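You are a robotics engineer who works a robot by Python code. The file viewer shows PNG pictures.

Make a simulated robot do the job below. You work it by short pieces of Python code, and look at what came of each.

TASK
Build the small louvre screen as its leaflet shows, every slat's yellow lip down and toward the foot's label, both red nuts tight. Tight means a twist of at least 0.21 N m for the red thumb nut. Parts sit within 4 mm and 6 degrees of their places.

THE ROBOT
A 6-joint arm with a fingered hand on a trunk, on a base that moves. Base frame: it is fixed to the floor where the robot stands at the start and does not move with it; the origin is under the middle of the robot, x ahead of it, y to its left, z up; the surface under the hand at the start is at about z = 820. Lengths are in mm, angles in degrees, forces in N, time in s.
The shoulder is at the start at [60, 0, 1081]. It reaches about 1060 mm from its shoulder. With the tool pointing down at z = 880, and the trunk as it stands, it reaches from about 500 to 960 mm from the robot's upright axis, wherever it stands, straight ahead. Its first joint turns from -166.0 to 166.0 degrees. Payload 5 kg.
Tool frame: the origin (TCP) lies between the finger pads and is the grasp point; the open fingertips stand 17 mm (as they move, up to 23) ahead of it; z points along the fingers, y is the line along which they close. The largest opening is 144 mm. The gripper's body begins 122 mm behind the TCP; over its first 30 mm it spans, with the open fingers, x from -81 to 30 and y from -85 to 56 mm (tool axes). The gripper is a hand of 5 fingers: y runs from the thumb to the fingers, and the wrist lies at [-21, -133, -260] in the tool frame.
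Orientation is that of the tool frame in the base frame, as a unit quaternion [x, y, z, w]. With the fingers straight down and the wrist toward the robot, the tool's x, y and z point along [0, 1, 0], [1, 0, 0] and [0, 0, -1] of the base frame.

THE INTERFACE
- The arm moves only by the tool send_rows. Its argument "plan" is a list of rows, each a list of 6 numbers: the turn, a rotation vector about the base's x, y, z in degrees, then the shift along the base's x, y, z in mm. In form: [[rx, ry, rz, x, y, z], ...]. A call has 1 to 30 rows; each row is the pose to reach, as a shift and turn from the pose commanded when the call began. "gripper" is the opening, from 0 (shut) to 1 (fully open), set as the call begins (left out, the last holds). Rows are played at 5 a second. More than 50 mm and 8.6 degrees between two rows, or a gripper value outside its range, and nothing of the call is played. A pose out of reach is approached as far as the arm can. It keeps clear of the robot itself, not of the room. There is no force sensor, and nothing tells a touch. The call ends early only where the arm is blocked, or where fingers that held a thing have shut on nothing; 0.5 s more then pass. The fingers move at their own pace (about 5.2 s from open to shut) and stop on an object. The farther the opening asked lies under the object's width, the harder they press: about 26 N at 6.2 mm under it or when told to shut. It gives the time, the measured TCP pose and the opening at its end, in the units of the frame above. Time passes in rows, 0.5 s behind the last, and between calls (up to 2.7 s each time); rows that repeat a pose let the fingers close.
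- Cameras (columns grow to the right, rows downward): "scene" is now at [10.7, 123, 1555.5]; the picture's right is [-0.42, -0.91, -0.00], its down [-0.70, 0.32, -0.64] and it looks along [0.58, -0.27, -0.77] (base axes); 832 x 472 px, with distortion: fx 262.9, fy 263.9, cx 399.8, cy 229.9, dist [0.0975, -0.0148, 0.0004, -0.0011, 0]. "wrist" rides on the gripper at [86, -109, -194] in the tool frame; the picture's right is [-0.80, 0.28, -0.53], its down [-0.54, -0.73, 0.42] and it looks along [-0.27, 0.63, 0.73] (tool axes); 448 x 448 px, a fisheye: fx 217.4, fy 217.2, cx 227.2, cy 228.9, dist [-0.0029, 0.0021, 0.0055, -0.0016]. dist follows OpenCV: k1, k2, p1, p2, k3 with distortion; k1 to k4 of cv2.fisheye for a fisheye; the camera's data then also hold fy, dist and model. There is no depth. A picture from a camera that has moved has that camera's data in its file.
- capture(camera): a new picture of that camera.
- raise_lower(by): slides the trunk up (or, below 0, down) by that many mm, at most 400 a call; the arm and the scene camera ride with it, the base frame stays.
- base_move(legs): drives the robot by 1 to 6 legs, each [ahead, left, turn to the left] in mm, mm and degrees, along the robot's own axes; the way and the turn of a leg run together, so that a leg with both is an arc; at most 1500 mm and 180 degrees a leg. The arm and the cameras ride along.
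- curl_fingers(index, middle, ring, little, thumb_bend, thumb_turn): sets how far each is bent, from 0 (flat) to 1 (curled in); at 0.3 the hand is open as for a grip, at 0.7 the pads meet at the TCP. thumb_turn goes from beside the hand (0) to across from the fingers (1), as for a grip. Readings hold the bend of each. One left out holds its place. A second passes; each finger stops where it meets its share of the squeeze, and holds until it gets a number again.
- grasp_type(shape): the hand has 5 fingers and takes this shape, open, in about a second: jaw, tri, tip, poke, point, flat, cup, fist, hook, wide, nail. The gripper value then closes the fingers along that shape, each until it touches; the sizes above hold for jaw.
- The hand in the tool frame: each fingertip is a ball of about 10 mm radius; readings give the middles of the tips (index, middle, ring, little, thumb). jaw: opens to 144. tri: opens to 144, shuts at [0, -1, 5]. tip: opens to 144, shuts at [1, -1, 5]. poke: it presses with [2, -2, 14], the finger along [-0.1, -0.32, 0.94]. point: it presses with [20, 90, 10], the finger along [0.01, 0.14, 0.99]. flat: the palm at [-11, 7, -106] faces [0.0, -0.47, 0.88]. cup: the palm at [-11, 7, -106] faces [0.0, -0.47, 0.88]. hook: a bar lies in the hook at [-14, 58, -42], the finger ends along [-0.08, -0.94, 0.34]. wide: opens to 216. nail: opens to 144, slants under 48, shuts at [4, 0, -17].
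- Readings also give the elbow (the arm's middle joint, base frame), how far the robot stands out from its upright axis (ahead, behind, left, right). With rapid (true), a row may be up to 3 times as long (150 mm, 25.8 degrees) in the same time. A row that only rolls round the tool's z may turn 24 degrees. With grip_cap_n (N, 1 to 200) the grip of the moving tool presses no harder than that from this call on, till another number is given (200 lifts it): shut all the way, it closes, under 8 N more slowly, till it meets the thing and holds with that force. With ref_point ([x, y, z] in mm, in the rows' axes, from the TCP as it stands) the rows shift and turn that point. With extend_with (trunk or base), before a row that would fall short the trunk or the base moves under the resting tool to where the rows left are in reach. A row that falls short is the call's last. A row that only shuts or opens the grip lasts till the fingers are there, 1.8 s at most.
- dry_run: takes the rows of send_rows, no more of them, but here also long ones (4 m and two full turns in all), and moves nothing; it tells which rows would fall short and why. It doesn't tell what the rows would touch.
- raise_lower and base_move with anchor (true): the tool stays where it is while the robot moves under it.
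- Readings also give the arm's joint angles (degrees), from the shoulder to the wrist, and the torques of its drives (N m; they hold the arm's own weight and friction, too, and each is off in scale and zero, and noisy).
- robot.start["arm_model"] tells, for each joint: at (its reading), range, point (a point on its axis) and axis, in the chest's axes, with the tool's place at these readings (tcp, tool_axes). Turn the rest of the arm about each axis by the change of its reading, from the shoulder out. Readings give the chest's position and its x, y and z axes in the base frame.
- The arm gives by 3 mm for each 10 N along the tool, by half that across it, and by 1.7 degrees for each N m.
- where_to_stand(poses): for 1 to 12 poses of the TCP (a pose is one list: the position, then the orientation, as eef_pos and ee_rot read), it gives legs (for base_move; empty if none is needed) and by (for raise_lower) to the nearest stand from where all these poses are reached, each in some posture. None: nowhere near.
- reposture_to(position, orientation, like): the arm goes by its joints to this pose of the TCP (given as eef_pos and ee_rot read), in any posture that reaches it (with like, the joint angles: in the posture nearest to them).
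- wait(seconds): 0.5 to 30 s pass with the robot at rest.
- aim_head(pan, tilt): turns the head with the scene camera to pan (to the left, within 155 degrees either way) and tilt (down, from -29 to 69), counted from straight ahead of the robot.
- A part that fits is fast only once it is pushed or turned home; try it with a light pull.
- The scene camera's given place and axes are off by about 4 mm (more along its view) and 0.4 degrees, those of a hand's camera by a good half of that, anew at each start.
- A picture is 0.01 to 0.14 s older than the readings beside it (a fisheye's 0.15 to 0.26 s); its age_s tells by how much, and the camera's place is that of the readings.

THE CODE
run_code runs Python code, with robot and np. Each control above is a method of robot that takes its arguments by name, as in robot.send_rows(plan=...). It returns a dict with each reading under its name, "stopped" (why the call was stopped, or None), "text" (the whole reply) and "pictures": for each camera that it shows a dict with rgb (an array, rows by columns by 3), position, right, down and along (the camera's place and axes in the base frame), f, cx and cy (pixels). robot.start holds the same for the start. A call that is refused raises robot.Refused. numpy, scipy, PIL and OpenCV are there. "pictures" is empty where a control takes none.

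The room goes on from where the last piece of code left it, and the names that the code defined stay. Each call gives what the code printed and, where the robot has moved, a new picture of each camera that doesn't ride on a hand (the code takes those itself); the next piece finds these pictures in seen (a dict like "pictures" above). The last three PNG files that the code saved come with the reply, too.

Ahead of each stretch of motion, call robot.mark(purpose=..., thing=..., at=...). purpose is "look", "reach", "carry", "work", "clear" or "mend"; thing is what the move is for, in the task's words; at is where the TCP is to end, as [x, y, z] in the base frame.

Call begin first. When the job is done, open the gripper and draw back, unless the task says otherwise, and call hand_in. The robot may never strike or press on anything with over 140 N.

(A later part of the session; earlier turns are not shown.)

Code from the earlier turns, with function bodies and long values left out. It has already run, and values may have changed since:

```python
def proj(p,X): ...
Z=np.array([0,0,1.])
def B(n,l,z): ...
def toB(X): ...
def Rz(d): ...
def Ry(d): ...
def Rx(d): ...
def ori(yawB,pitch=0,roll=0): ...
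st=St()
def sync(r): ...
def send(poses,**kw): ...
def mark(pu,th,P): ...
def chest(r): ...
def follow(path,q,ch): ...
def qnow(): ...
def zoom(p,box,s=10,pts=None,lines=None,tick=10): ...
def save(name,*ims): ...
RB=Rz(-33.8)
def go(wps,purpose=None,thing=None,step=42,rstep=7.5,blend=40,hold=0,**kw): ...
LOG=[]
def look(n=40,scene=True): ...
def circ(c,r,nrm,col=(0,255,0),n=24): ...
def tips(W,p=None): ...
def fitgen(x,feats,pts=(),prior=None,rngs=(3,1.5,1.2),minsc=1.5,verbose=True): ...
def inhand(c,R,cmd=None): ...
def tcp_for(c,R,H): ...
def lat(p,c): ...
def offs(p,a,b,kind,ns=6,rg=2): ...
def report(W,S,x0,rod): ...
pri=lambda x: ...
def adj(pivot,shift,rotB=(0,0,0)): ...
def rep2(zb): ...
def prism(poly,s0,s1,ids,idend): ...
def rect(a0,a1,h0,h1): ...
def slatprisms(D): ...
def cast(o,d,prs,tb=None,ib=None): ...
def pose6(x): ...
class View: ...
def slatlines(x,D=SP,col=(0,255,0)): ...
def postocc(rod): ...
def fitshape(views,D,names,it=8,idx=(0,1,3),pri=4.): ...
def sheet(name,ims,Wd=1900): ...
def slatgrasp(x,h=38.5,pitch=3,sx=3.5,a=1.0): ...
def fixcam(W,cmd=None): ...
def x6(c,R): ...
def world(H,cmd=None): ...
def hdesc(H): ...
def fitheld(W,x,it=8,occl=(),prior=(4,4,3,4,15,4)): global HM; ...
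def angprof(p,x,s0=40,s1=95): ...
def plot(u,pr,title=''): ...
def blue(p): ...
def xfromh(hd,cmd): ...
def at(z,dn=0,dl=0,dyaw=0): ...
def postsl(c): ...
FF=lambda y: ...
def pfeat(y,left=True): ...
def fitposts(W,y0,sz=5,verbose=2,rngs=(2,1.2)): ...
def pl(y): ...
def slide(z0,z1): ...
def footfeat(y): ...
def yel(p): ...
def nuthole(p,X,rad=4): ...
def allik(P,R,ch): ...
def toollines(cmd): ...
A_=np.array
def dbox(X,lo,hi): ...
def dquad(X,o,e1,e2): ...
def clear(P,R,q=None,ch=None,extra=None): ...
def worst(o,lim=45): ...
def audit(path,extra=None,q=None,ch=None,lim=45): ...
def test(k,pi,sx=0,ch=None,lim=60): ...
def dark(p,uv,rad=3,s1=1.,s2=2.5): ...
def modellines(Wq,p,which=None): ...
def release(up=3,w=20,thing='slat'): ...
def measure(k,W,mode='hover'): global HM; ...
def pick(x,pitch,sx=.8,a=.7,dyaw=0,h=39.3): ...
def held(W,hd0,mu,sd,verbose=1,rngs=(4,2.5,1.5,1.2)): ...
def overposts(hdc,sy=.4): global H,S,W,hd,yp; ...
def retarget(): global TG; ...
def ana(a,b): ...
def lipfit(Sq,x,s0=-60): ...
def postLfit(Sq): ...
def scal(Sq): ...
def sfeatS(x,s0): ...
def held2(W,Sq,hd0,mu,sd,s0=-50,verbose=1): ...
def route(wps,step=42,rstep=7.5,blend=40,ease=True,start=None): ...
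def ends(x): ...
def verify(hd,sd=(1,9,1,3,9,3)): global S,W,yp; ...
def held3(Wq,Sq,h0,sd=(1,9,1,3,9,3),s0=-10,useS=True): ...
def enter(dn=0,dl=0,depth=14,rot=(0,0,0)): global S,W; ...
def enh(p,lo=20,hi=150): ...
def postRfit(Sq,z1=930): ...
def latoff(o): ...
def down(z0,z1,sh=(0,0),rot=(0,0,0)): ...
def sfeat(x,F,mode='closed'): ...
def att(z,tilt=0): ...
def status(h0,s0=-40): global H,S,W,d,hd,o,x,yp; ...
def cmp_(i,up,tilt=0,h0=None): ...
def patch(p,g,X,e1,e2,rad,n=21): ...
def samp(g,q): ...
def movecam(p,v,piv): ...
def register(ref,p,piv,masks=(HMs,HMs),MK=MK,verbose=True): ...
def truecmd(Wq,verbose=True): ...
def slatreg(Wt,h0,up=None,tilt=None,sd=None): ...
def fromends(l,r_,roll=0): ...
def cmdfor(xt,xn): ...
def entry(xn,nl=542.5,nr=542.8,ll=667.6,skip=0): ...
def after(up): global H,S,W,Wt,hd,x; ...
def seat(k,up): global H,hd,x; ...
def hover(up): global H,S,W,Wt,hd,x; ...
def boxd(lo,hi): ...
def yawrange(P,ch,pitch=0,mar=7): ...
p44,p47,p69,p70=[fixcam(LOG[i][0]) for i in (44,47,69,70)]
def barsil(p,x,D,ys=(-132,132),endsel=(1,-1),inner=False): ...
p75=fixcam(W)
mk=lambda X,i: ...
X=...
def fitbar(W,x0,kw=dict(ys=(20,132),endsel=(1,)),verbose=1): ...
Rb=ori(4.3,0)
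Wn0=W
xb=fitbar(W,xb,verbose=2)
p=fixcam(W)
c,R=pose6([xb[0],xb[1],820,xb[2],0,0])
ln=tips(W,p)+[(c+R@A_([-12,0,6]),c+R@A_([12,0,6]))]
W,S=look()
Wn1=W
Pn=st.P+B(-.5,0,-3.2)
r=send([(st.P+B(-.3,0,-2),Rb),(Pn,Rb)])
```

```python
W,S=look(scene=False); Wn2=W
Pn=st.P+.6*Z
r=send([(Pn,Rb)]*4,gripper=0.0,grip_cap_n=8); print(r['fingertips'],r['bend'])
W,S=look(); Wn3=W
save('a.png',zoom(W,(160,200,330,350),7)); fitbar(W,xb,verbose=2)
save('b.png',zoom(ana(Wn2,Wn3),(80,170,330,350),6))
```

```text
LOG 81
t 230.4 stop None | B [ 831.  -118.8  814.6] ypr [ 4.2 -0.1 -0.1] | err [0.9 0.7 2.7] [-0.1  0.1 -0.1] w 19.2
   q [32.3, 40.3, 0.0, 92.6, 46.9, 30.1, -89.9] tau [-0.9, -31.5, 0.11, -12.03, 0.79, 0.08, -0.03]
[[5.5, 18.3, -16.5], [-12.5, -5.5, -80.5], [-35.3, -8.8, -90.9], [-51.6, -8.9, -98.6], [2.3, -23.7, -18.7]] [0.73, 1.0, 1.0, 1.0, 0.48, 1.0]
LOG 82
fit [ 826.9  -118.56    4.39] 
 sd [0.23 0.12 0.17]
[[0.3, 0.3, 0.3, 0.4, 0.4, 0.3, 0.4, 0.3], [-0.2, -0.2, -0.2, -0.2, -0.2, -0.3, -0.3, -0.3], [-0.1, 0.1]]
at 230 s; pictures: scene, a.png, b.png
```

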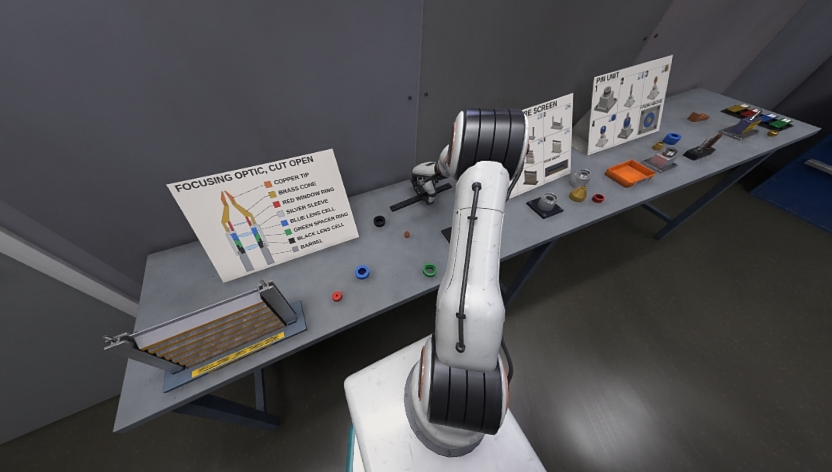

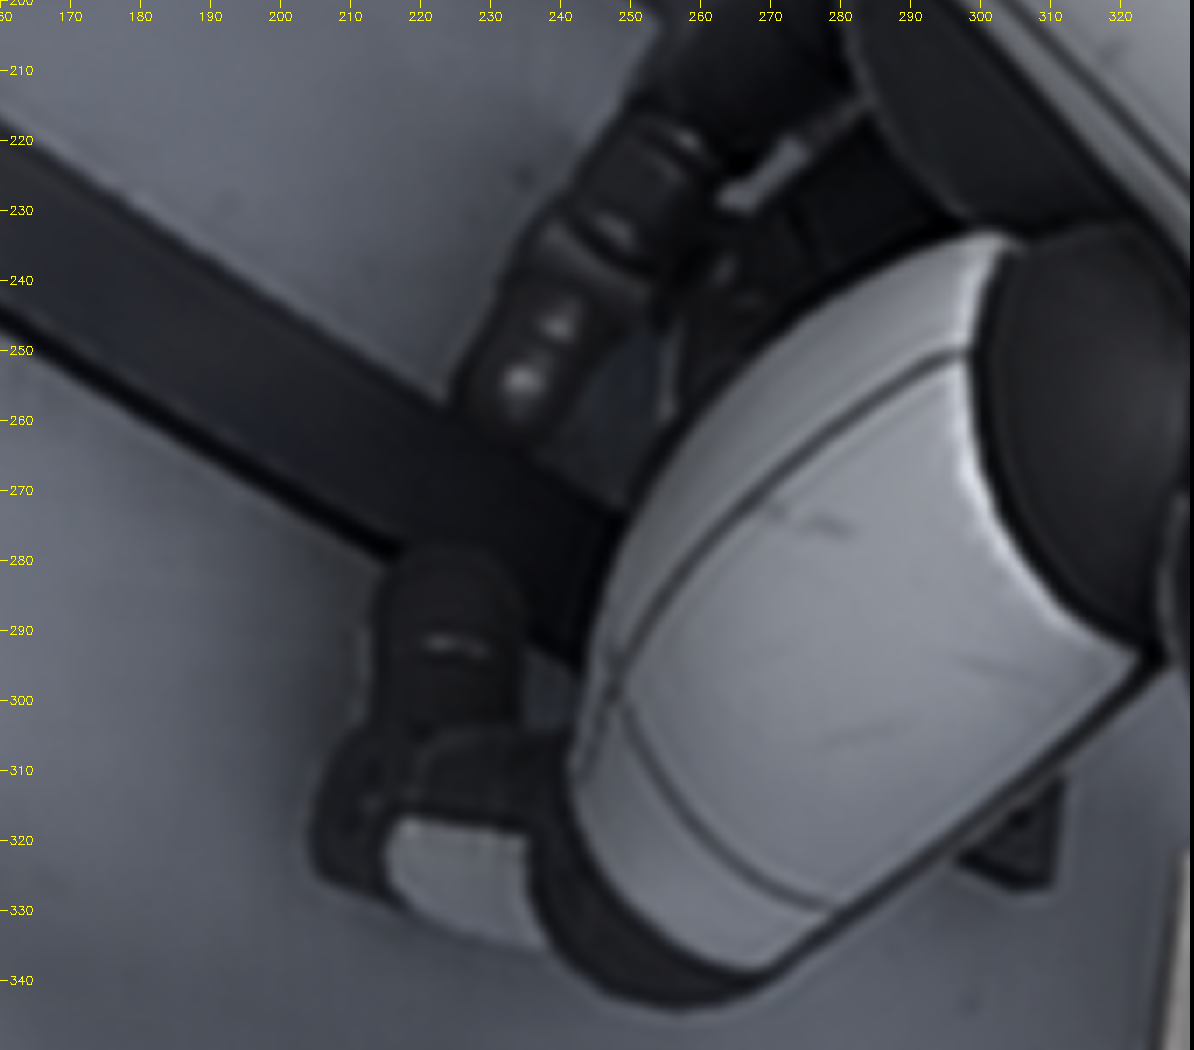

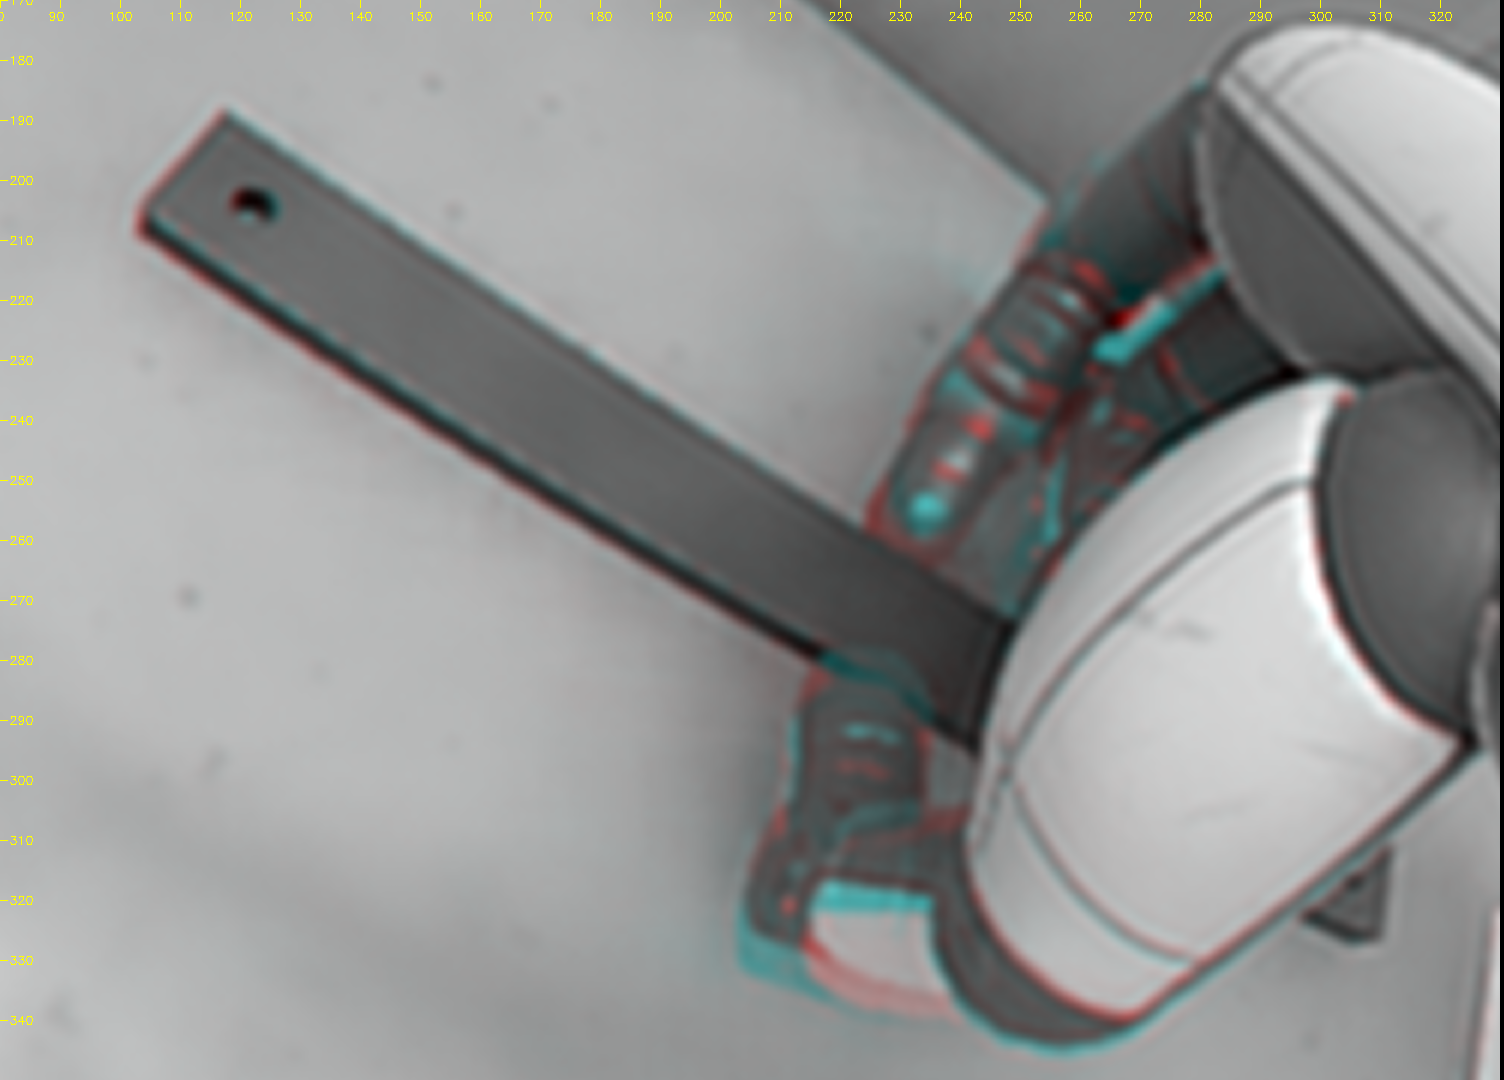

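```python
P0=st.P.copy()
path=[(P0+dz*Z,Rb) for dz in (4,10,16,16.2)]
mark('carry','top bar',B(545,555,1010)); r=send(path); print(r['fingertips'])
if r['stopped']: sync(r)
W,S=look(); Wn4=W
save('a.png',zoom(ana(Wn3,Wn4),(80,170,330,350),6))
save('b.png',zoom(S,(380,160,470,225),12))
```

```text
t 231.6 stop None | B [ 829.1 -120.1  827.4] ypr [ 4.2 -0.1 -0.1] | err [-1.  -0.6 -0.7] [-0.1  0.1 -0.1] w 17.1
   q [32.3, 38.8, 0.0, 92.7, 44.2, 31.1, -87.6] tau [-0.74, -35.13, 0.02, -15.15, 1.35, -0.03, -0.06]
[[5.6, 18.3, -15.6], [-12.1, -3.7, -82.9], [-36.6, -6.0, -93.0], [-52.4, -7.2, -99.6], [3.4, -22.5, -18.8]]
LOG 83
at 232 s; pictures: scene, a.png, b.png
```

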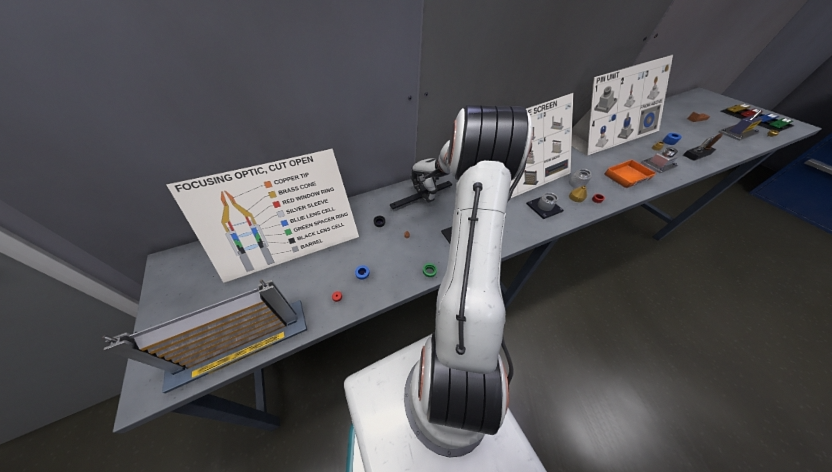

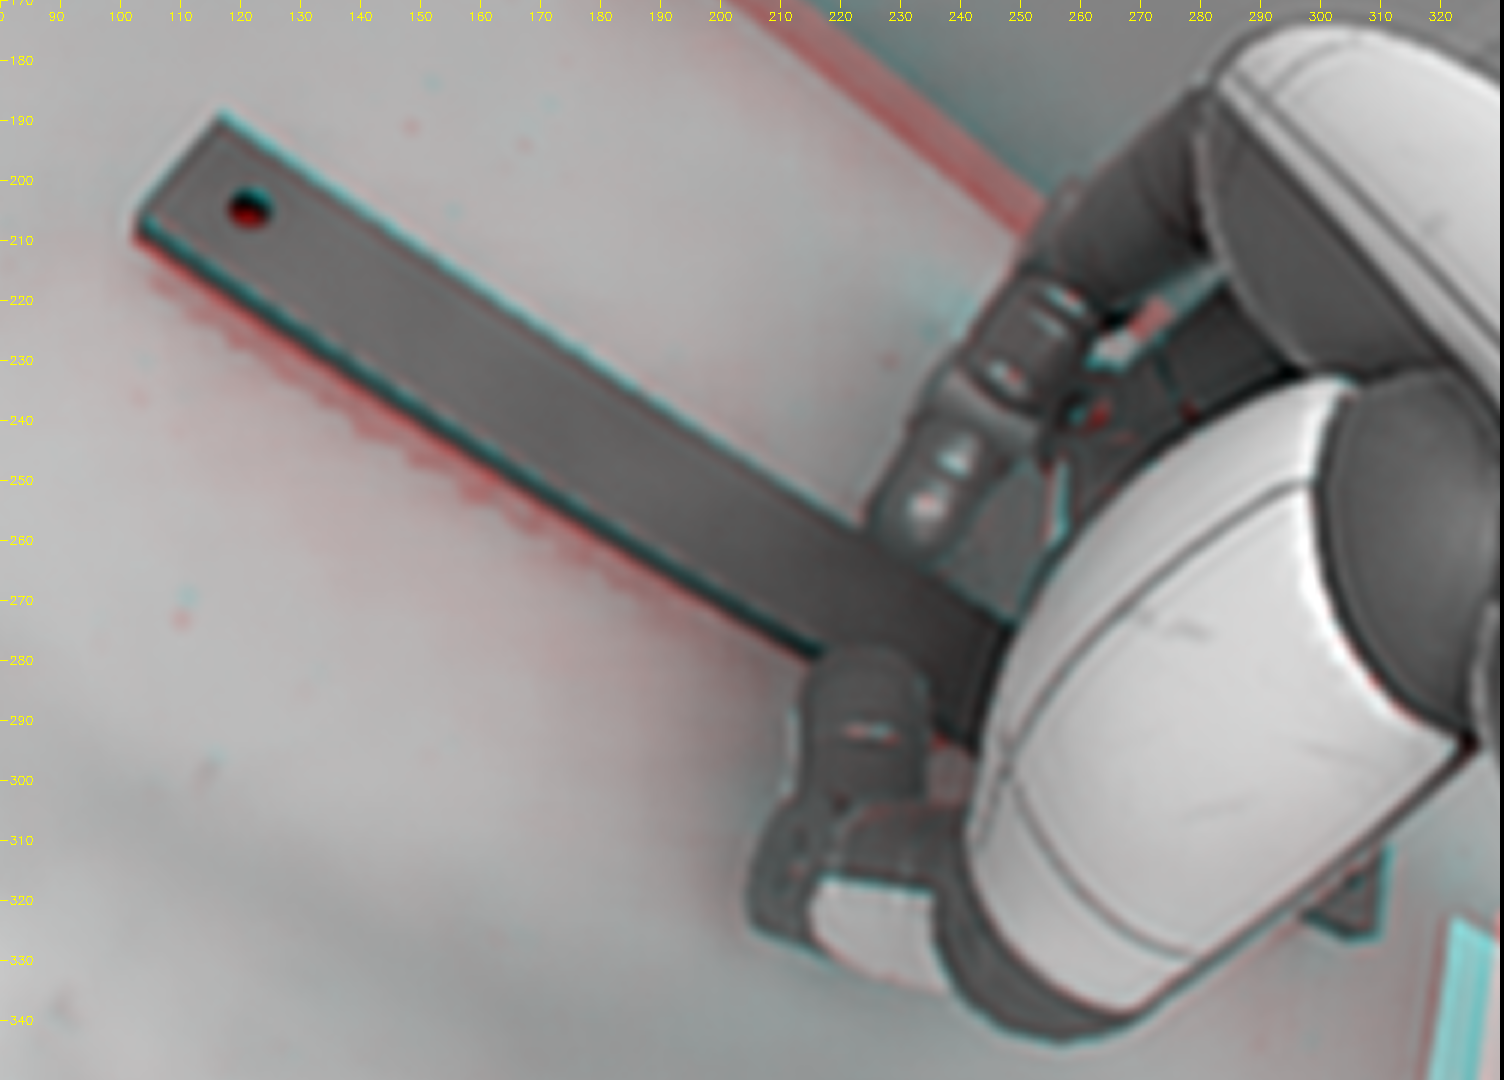

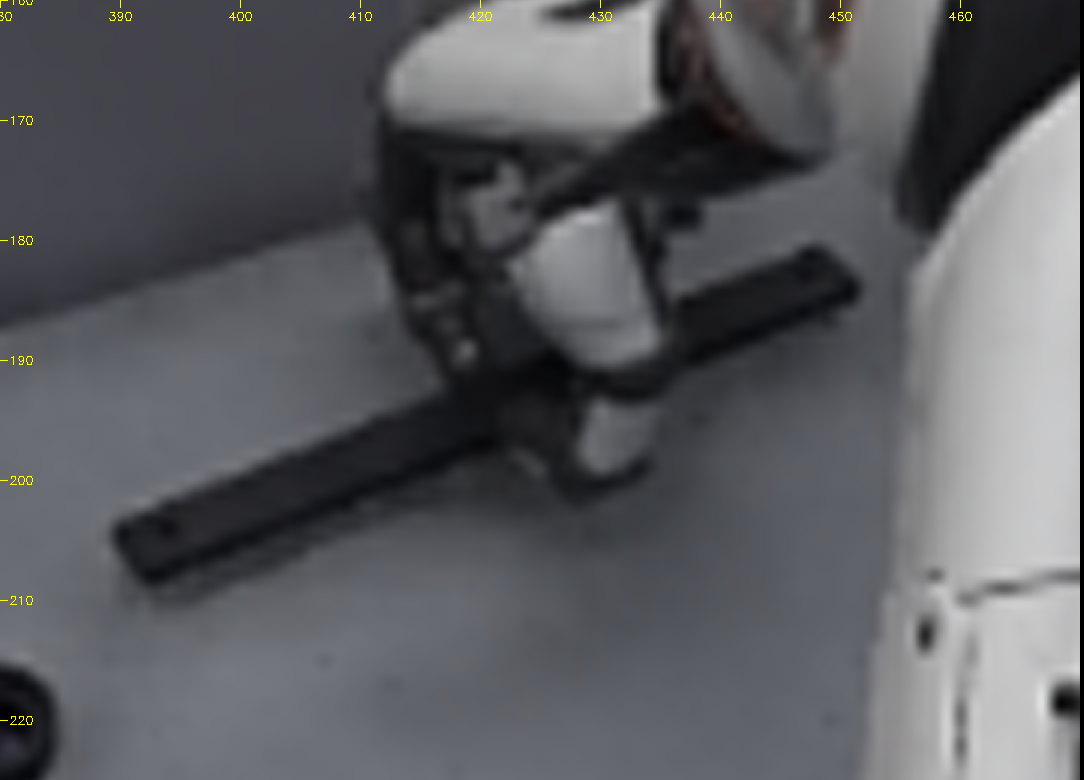

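```python
def bh2x(h,cmd):
    R=RB@Rz(h[3])@Ry(h[4])@Rx(h[5]); c=B(*h[:3])-R@[0,0,3]
    Hh=inhand(c,R,(np.zeros(3),ori(0))); return x6(*world(Hh,cmd)),Hh
def bfeat(x,D):
    c,R=pose6(x); f=lambda *v:c+R@A_(v,float); a,b,t=D[1]/2,D[0]/2,D[2]
    return [(f(a,22,t),f(a,134,t),'edge',8),(f(-a,22,0),f(-a,134,0),'edge',8),(f(-a+4,b,t),f(a-4,b,t),'edge',2),(f(-a+3,-b,t),f(2,-b,t),'edge',1),(f(-a,-133,0),f(-a,-120,0),'edge',1)]
def bfit(W,h0,sd,D,verbose=1,rngs=(3,1.5,1.2),feat=bfeat,p=None):
    h0=A_(h0,float); sd=A_(sd,float); p=p or fixcam(W)
    return fitgen(h0,[(p,lambda h:feat(bh2x(h,W['cmd'])[0],D))],prior=lambda h:.1*(h-h0)/sd,verbose=verbose,minsc=1,rngs=rngs)
# dims from all flat views
V=[(p44,dict()),(p47,dict()),(p69,dict(ys=(-60,132))),(p70,dict(ys=(-60,132))),(p75,dict(ys=(20,132),endsel=(1,))),(fixcam(Wn0),dict(ys=(20,132),endsel=(1,))),(fixcam(Wn1),dict(ys=(20,132),endsel=(1,)))]
X0=list(X)+[828.6,-117.8,4.2,827.8,-118.8,4.2]
X2=fitgen(X0,[(p,(lambda X,i=i,p=p,kw=kw:barsil(p,mk(X,i),X[:3],**kw))) for i,(p,kw) in enumerate(V)],rngs=(2.5,1.5,1.2),verbose=2)
BD=[280,24.6,7.0]
for Wq in (Wn1,Wn2,Wn3,Wn4):
    h=bfit(Wq,[-3,1,9,0,0,0],[5,5,.01,5,.01,3],BD,0); print(h,end=' | ')
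    h=bfit(Wq,[-3,1,9,0,0,0],[5,5,5,5,.01,.01],BD,0); print(h,end=' | ')
    h=bfit(Wq,[-3,1,9,0,0,0],[5,5,5,5,10,3],BD,0); print(h)
save('a.png',zoom(enh(Wn3) if False else Wn3,(205,245,255,300),14),zoom(Wn4,(205,245,255,300),14))
```

```text
fit [ 279.46   24.2     7.28  831.41 -117.69    4.39  830.51 -118.27    4.29  830.47 -116.28    3.94  831.78 -116.68    4.08  830.48 -117.64    4.07
  828.3  -117.69    4.23  827.5  -118.66    4.23] 
 sd [0.32 0.09 0.18 0.09 0.2  0.06 0.08 0.2  0.05 0.07 0.17 0.06 0.06 0.18 0.06 0.14 0.19 0.09 0.14 0.18 0.09 0.13 0.17 0.08]
[[-0.2, -0.1, -0.2, -0.2, -0.1, -0.1, 0.0, -0.1], [0.1, 0.2, 0.1, 0.2, 0.1, 0.1, 0.1, -0.0], [0.0, 0.1], [-0.2, -0.1], [-0.2, -0.1, -0.2, -0.2, -0.1, -0.1, -0.0, 0.0], [0.2, 0.1, 0.1, 0.2, 0.1, 0.1, 0.0, -0.0], [-0.0, -0.1], [0.6, 0.5], [0.1, 0.1, 0.0, 0.0, 0.1, 0.1, 0.1, 0.0], [-0.1, -0.0, -0.0, -0.1, -0.1, -0.0, -0.0, -0.0], [-0.1, -0.1], [0.1, 0.0], [0.1, 0.0, -0.0, 0.1, -0.1, 0.2, -0.0, -0.2], [-0.1, -0.0, -0.1, -0.1, -0.0, 0.1, 0.0, 0.1], [0.2, 0.2], [-0.0, -0.1], [-0.0, 0.0, -0.0, 0.0, 0.1, -0.0, 0.0, -0.0], [-0.0, -0.0, -0.0, 0.0, 0.0, 0.0, -0.0, -0.0], [-0.0, 0.0], [0.0, 0.0, 0.0, 0.1, 0.1, 0.0, 0.1, 0.0], [-0.0, -0.0, -0.0, -0.0, -0.0, -0.0, -0.1, -0.1], [-0.0, 0.0], [-0.0, -0.0, -0.0, 0.1, 0.1, 0.0, 0.0, -0.0], [0.0, -0.0, -0.0, -0.0, -0.0, -0.0, -0.0, -0.0], [0.0, -0.0]]
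[-3.22  0.43  9.    0.2   0.    0.49] | [-2.44  1.13  7.62 -0.08  0.   -0.  ] | [-2.53  1.04  7.75 -0.04  0.54  0.08]
[-1.84  1.17  9.   -0.35 -0.   -0.46] | [-2.3   0.63  9.8  -0.09  0.   -0.  ] | [-2.38  0.57  9.91 -0.07  0.68  0.05]
[-2.11  2.19  9.   -0.27 -0.   -0.66] | [-2.86  1.34 10.32  0.1   0.   -0.  ] | [-3.03  1.15 10.6   0.19  1.06  0.17]
[-2.76  1.23  9.    0.71  0.    0.39] | [-2.44  1.66  8.43  0.5  -0.    0.  ] | [-2.63  1.35  8.76  0.66  0.24  0.3 ]
at 232 s; pictures: a.png
```

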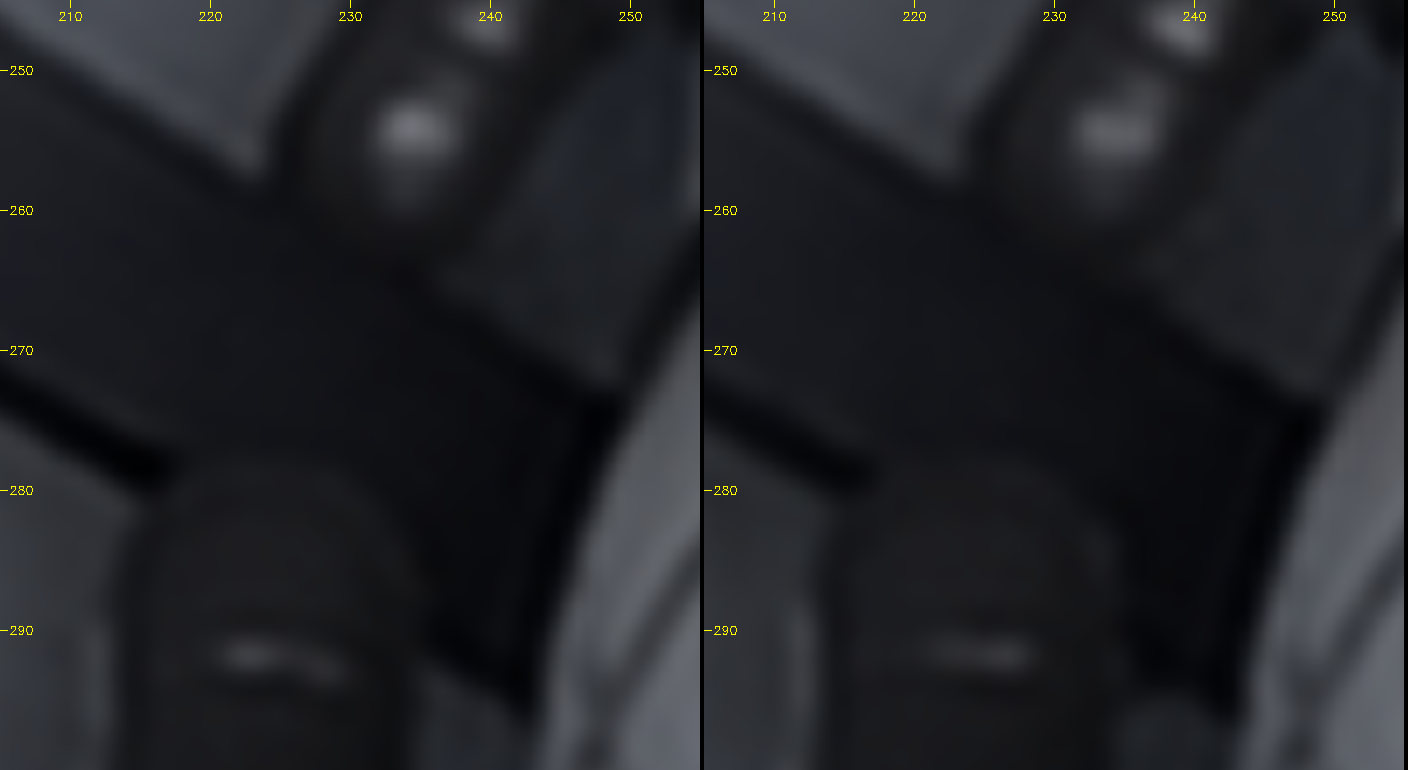

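```python
r=go([(st.P+B(-55,4,12),Rb)],None,None,step=18); print(r['fingertips'])
if r['stopped']: sync(r)
W,S=look(); Wn5=W
for Wq in (Wn4,Wn5):
    h=bfit(Wq,[-3,1,9,0,0,0],[5,5,5,5,10,3],BD,0); print(h)
save('a.png',zoom(ana(Wn4,Wn5),(80,170,330,350),6))
```

```text
rows 6 ik err 0.0 margin 44 maxstep 3 end q [ 35.  31. 103.  50.  31. -96.]
t 233.0 stop None | B [ 773.4 -115.7  841.4] ypr [ 4.2  0.1 -0.2] | err [-1.7 -0.2  1.3] [-0.2 -0.2 -0.1] w 17.1
   q [35.0, 31.4, 0.0, 103.3, 50.3, 30.8, -96.2] tau [-0.54, -30.83, 0.38, -14.37, 1.24, 0.46, -0.01]
[[5.6, 18.3, -15.6], [-12.1, -3.7, -82.9], [-36.6, -6.0, -93.0], [-52.4, -7.2, -99.6], [3.4, -22.5, -18.8]]
LOG 84
[-2.63  1.35  8.76  0.66  0.24  0.3 ]
[-2.5   1.44  8.47  0.56 -0.15  0.39]
at 233 s; pictures: scene, a.png
```

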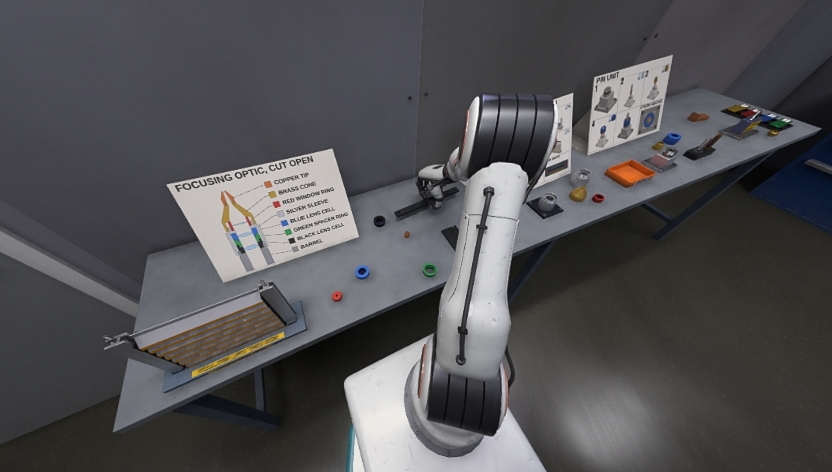

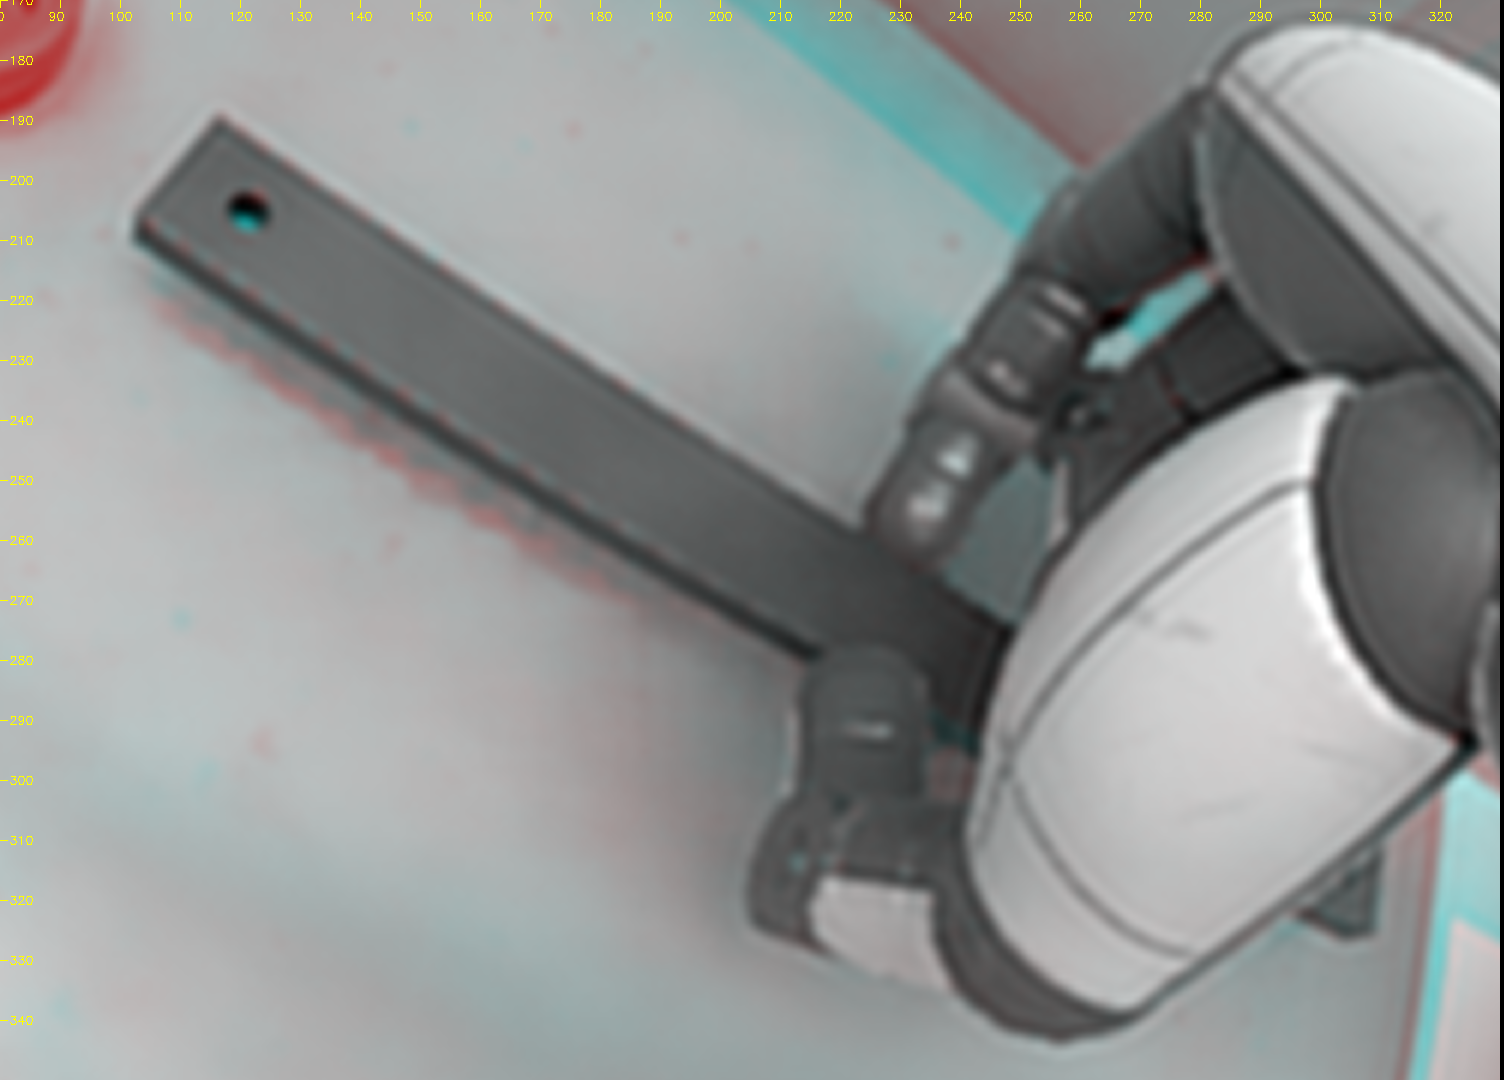

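```python
TR={i:fixcam(truecmd(LOG[i][0])) for i in (51,52,53,58,59,66,67,74)}
def rodims(c,ids=TR,s=14,zt=1040):
    o=[]
    for i in ids:
        p=TR[i]; uv=proj(p,B(c[0],c[1],1028))[0]
        o.append(zoom(p,(uv[0]-15,uv[1]-15,uv[0]+15,uv[1]+15),s,lines=circ(B(c[0],c[1],zt),2.5,Z,(0,255,0))+circ(B(c[0],c[1],1016),3,Z,(255,0,255))))
    return o
a=rodims((541.3,683.5)); b=rodims((541.1,433.3))
f=lambda a: np.vstack([np.hstack([i[:406,:406] for i in a[:4]]),np.hstack([i[:406,:406] for i in a[4:]])])
save('a.png',f(a)); save('b.png',f(b))
```

```text
  reg [-0.01 -0.8   0.58 -0.04  0.28  0.07] n 16 rms 0.11 sd [0.31 0.32 0.59]
  reg [ 0.85 -0.66  1.79  0.2   0.35  0.15] n 12 rms 0.21 sd [0.14 0.31 0.93]
  reg [-0.38 -0.31 -1.49 -0.12  0.05  0.04] n 17 rms 0.10 sd [0.46 0.35 0.56]
  reg [ 1.56 -0.18  0.04  0.04  0.21  0.1 ] n 19 rms 0.12 sd [0.25 0.28 0.43]
  reg [1.61 0.76 1.61 0.06 0.39 0.11] n 16 rms 0.27 sd [0.15 0.28 0.69]
  reg [1.2  0.76 0.64 0.09 0.4  0.4 ] n 16 rms 0.17 sd [0.18 0.27 0.73]
  reg [ 1.1  -1.32 -4.14 -0.22 -0.2   0.27] n 17 rms 0.10 sd [0.38 0.32 0.46]
  reg [ 1.76 -0.88  3.27  0.07  0.47  0.46] n 17 rms 0.16 sd [0.31 0.3  0.72]
at 233 s; pictures: a.png, b.png
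```

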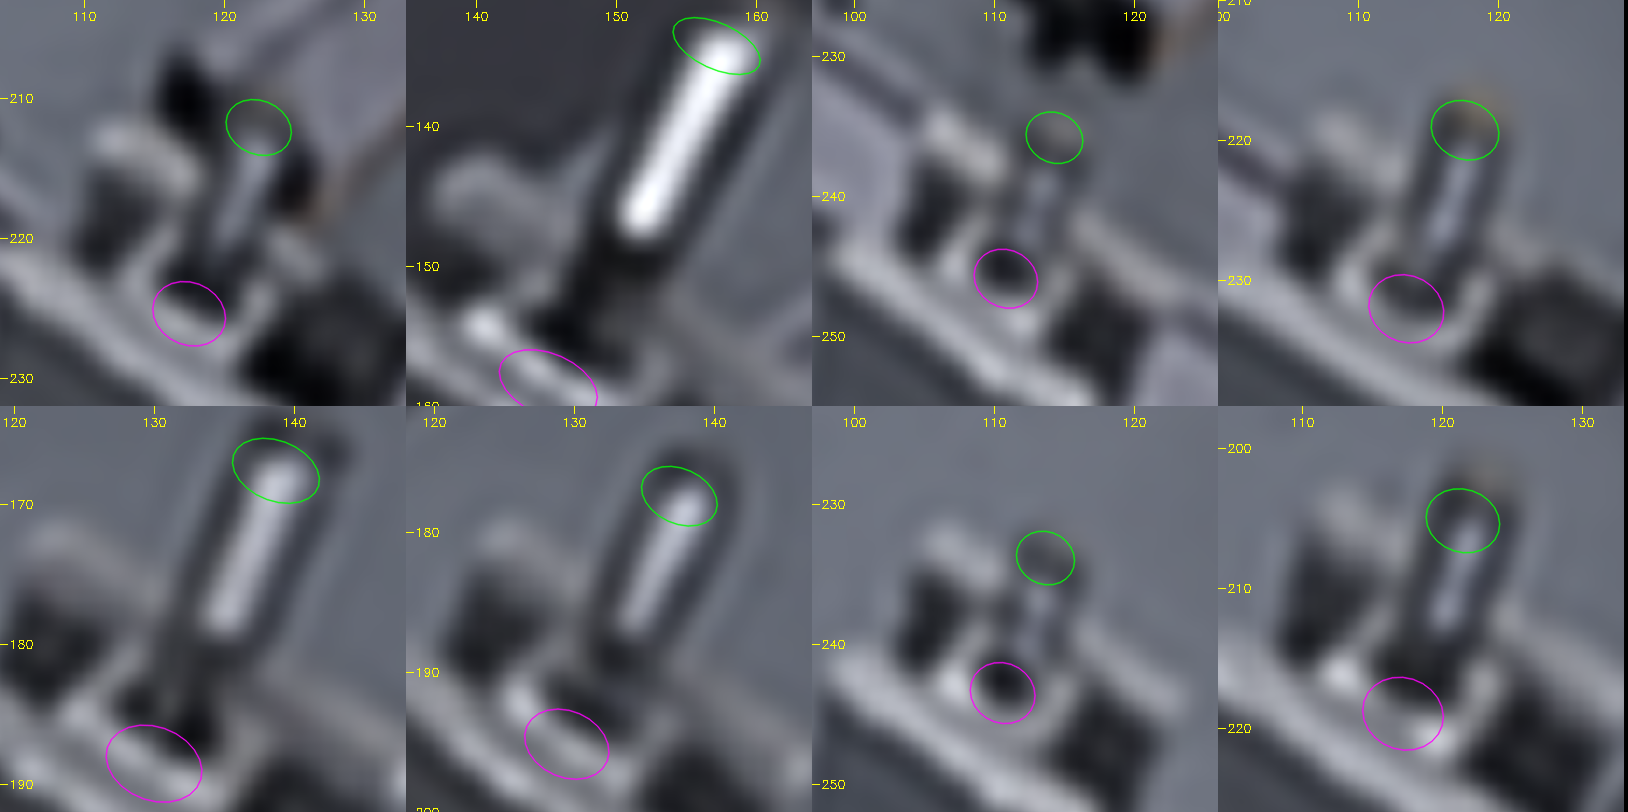

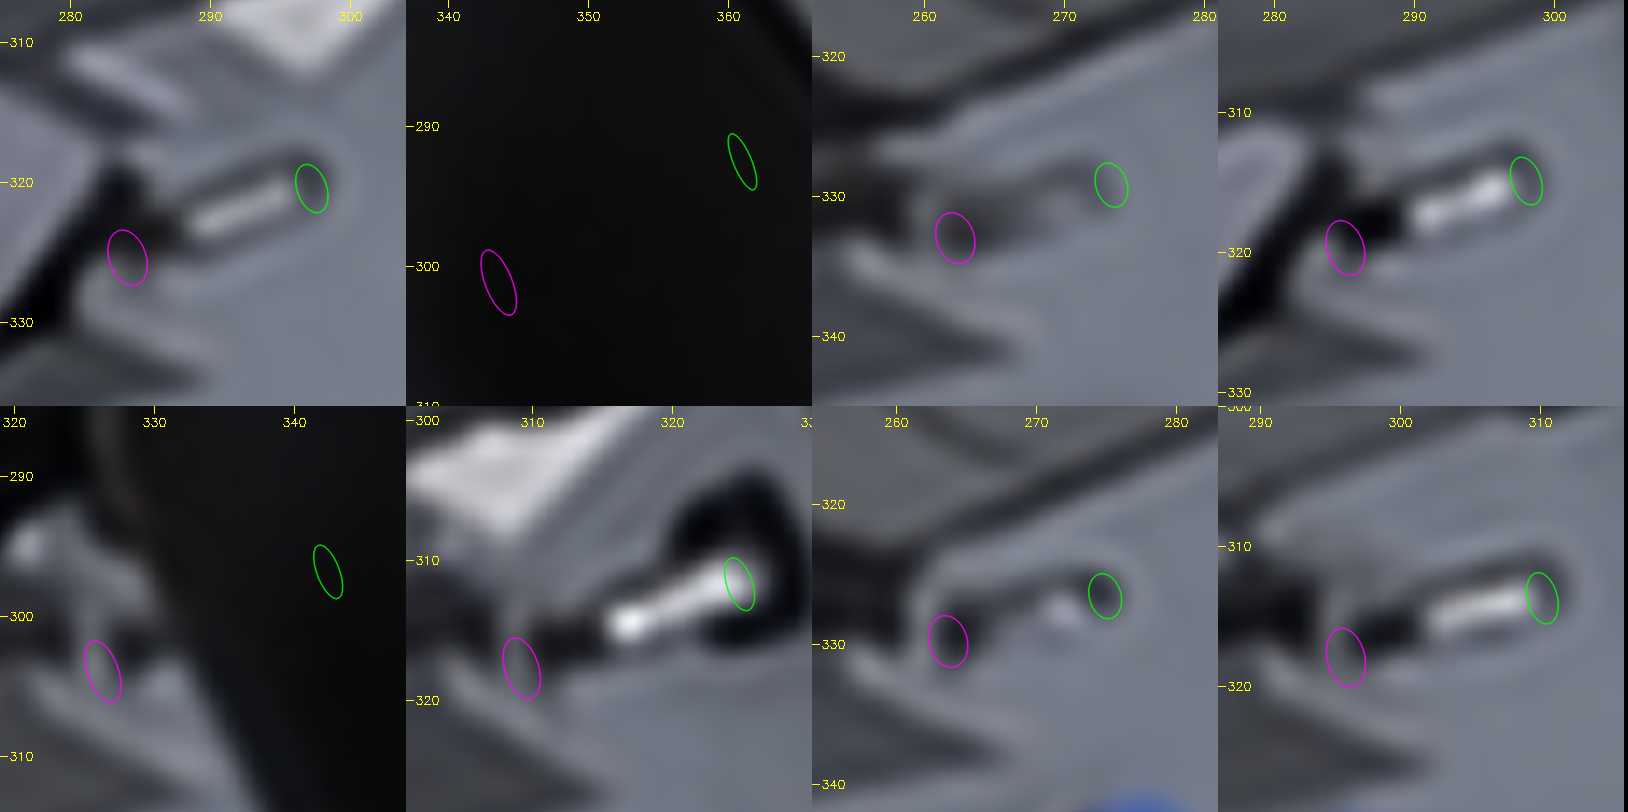

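```python
hb=bfit(Wn5,[-2.7,1.2,9.0,.6,0,.3],[5,5,.02,5,.5,3],BD,0); xbar,H=bh2x(hb,Wn5['cmd']); print(hb,xbar)
BP=np.array([[a,b,z] for a in (-12,12) for b in np.linspace(-140,140,29) for z in (0,7)])
RODL=A_([542.0,682.9]); RODR=A_([541.7,432.9])
def barat(zl,zr,dl=(0,0),dr=0):
    a=RODL+dl; b=RODR+[dr,dl[1]]; c=(a+b)/2
    return A_([c[0],c[1],(zl+zr)/2,np.degrees((b[0]-a[0])/250),0,np.degrees((zl-zr)/250)])
bat=lambda *a,**k: tcp_for(*pose6(barat(*a,**k)),H)
wps=[(B(720,-70,905),ori(3,0)),(B(600,200,1055),ori(0,0)),(B(548,440,1072),ori(0,0)),bat(1070,1072),bat(1045,1049)]
path=route(wps,34,6,40)
audit([(st.P,st.R)]+path,(H,BP),lim=60); audit([(st.P,st.R)]+path[:-3],(H,BP),lim=60)
qs,e,m=follow(path,qnow(),chest(st.r)); print(len(path),np.round(qs).max(0),np.round(qs).min(0),np.abs(np.diff(qs,axis=0)).max(0).round())
print([toB(p[0]).round() for p in path[-8:]])
```

```text
[-2.8   1.07  9.    0.75  0.58  0.72] [ 772.2  -114.59  846.1     5.05    0.58    0.72]
rows 27 ik 0.0 margin 9 end [-62.   1. 114. -60.  65.  66.] {'postR': (32, 'load', 0.99), 'rodR': (12, 'load', 0.97), 'postL': (28, 'load', 0.99), 'rodL': (10, 'load', 0.97), 'bench': (4, 'thumb', 0.0), 'stack': (9, 'thumb', 0.99)}
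rows 24 ik 0.0 margin 9 end [-59.  -5. 116. -58.  66.  61.] {'postR': (37, 'thumb', 0.84), 'rodR': (15, 'thumb', 0.87), 'postL': (56, 'load', 0.99), 'rodL': (37, 'load', 0.99), 'bench': (4, 'thumb', 0.0), 'stack': (35, 'thumb', 0.97)}
26 [ 35.  28. 138.  50.  67.  66.] [-62. -30. 106. -60.  29. -95.] [ 7.  6.  5.  8.  3. 11.]
[array([ 559.,  391., 1069.]), array([ 552.,  424., 1070.]), array([ 548.,  457., 1071.]), array([ 547.,  490., 1069.]), array([ 546.,  524., 1067.]), array([ 545.,  555., 1056.]), array([ 545.,  557., 1042.]), array([ 545.,  557., 1041.])]
at 233 s; pictures: none, as the robot has not moved
```

```python
r=go(wps,'carry','top bar',34,6,40); print(r['fingertips'])
if r['stopped']: sync(r)
W,S=look(); Wn6=W; Wt=truecmd(W)
def holes(x):
    c,R=pose6(x); return toB(c+R@A_([0,125,0])),toB(c+R@A_([0,-125,0]))
for sd in ([5,5,5,5,10,3],[5,5,.02,5,.5,3]):
    h=bfit(Wt,hb,sd,BD,0); print(h,*holes(bh2x(h,Wt['cmd'])[0]))
save('a.png',zoom(ana(Wn5,W),(80,170,330,350),6))
save('b.png',zoom(W,(90,180,150,240),14),zoom(W,(275,295,325,345),14))
```

```text
rows 26 ik err 0.0 margin 9 maxstep 11 end q [-62.   1. 114. -60.  65.  66.]
t 239.1 stop None | B [ 545.4  555.1 1040.8] ypr [-0.7  0.5 -1.7] | err [ 0.6 -1.5 -0.3] [-0.1  0.1  0.1] w 16.6
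   q [-61.4, 0.3, 0.0, 114.0, -59.4, 64.9, 65.3] tau [-0.71, -20.61, 0.3, -16.55, -1.91, -0.79, -0.03]
[[3.6, 18.0, -16.1], [-12.1, -3.7, -82.9], [-36.6, -6.0, -93.0], [-52.4, -7.2, -99.6], [3.9, -21.8, -16.7]]
LOG 85
  reg [ 0.39 -0.25 -0.38 -0.01  0.24  0.3 ] n 13 rms 0.09 sd [0.41 0.34 0.68]
[-3.16  0.39  9.55 -0.17  4.98  1.4 ] [ 543.39  682.   1046.65] [ 539.92  432.03 1047.76]
[-2.82  0.89  9.   -0.5   3.16  0.91] [ 544.42  682.44 1045.03] [ 539.78  432.5  1048.24]
at 239 s; pictures: scene, a.png, b.png
```

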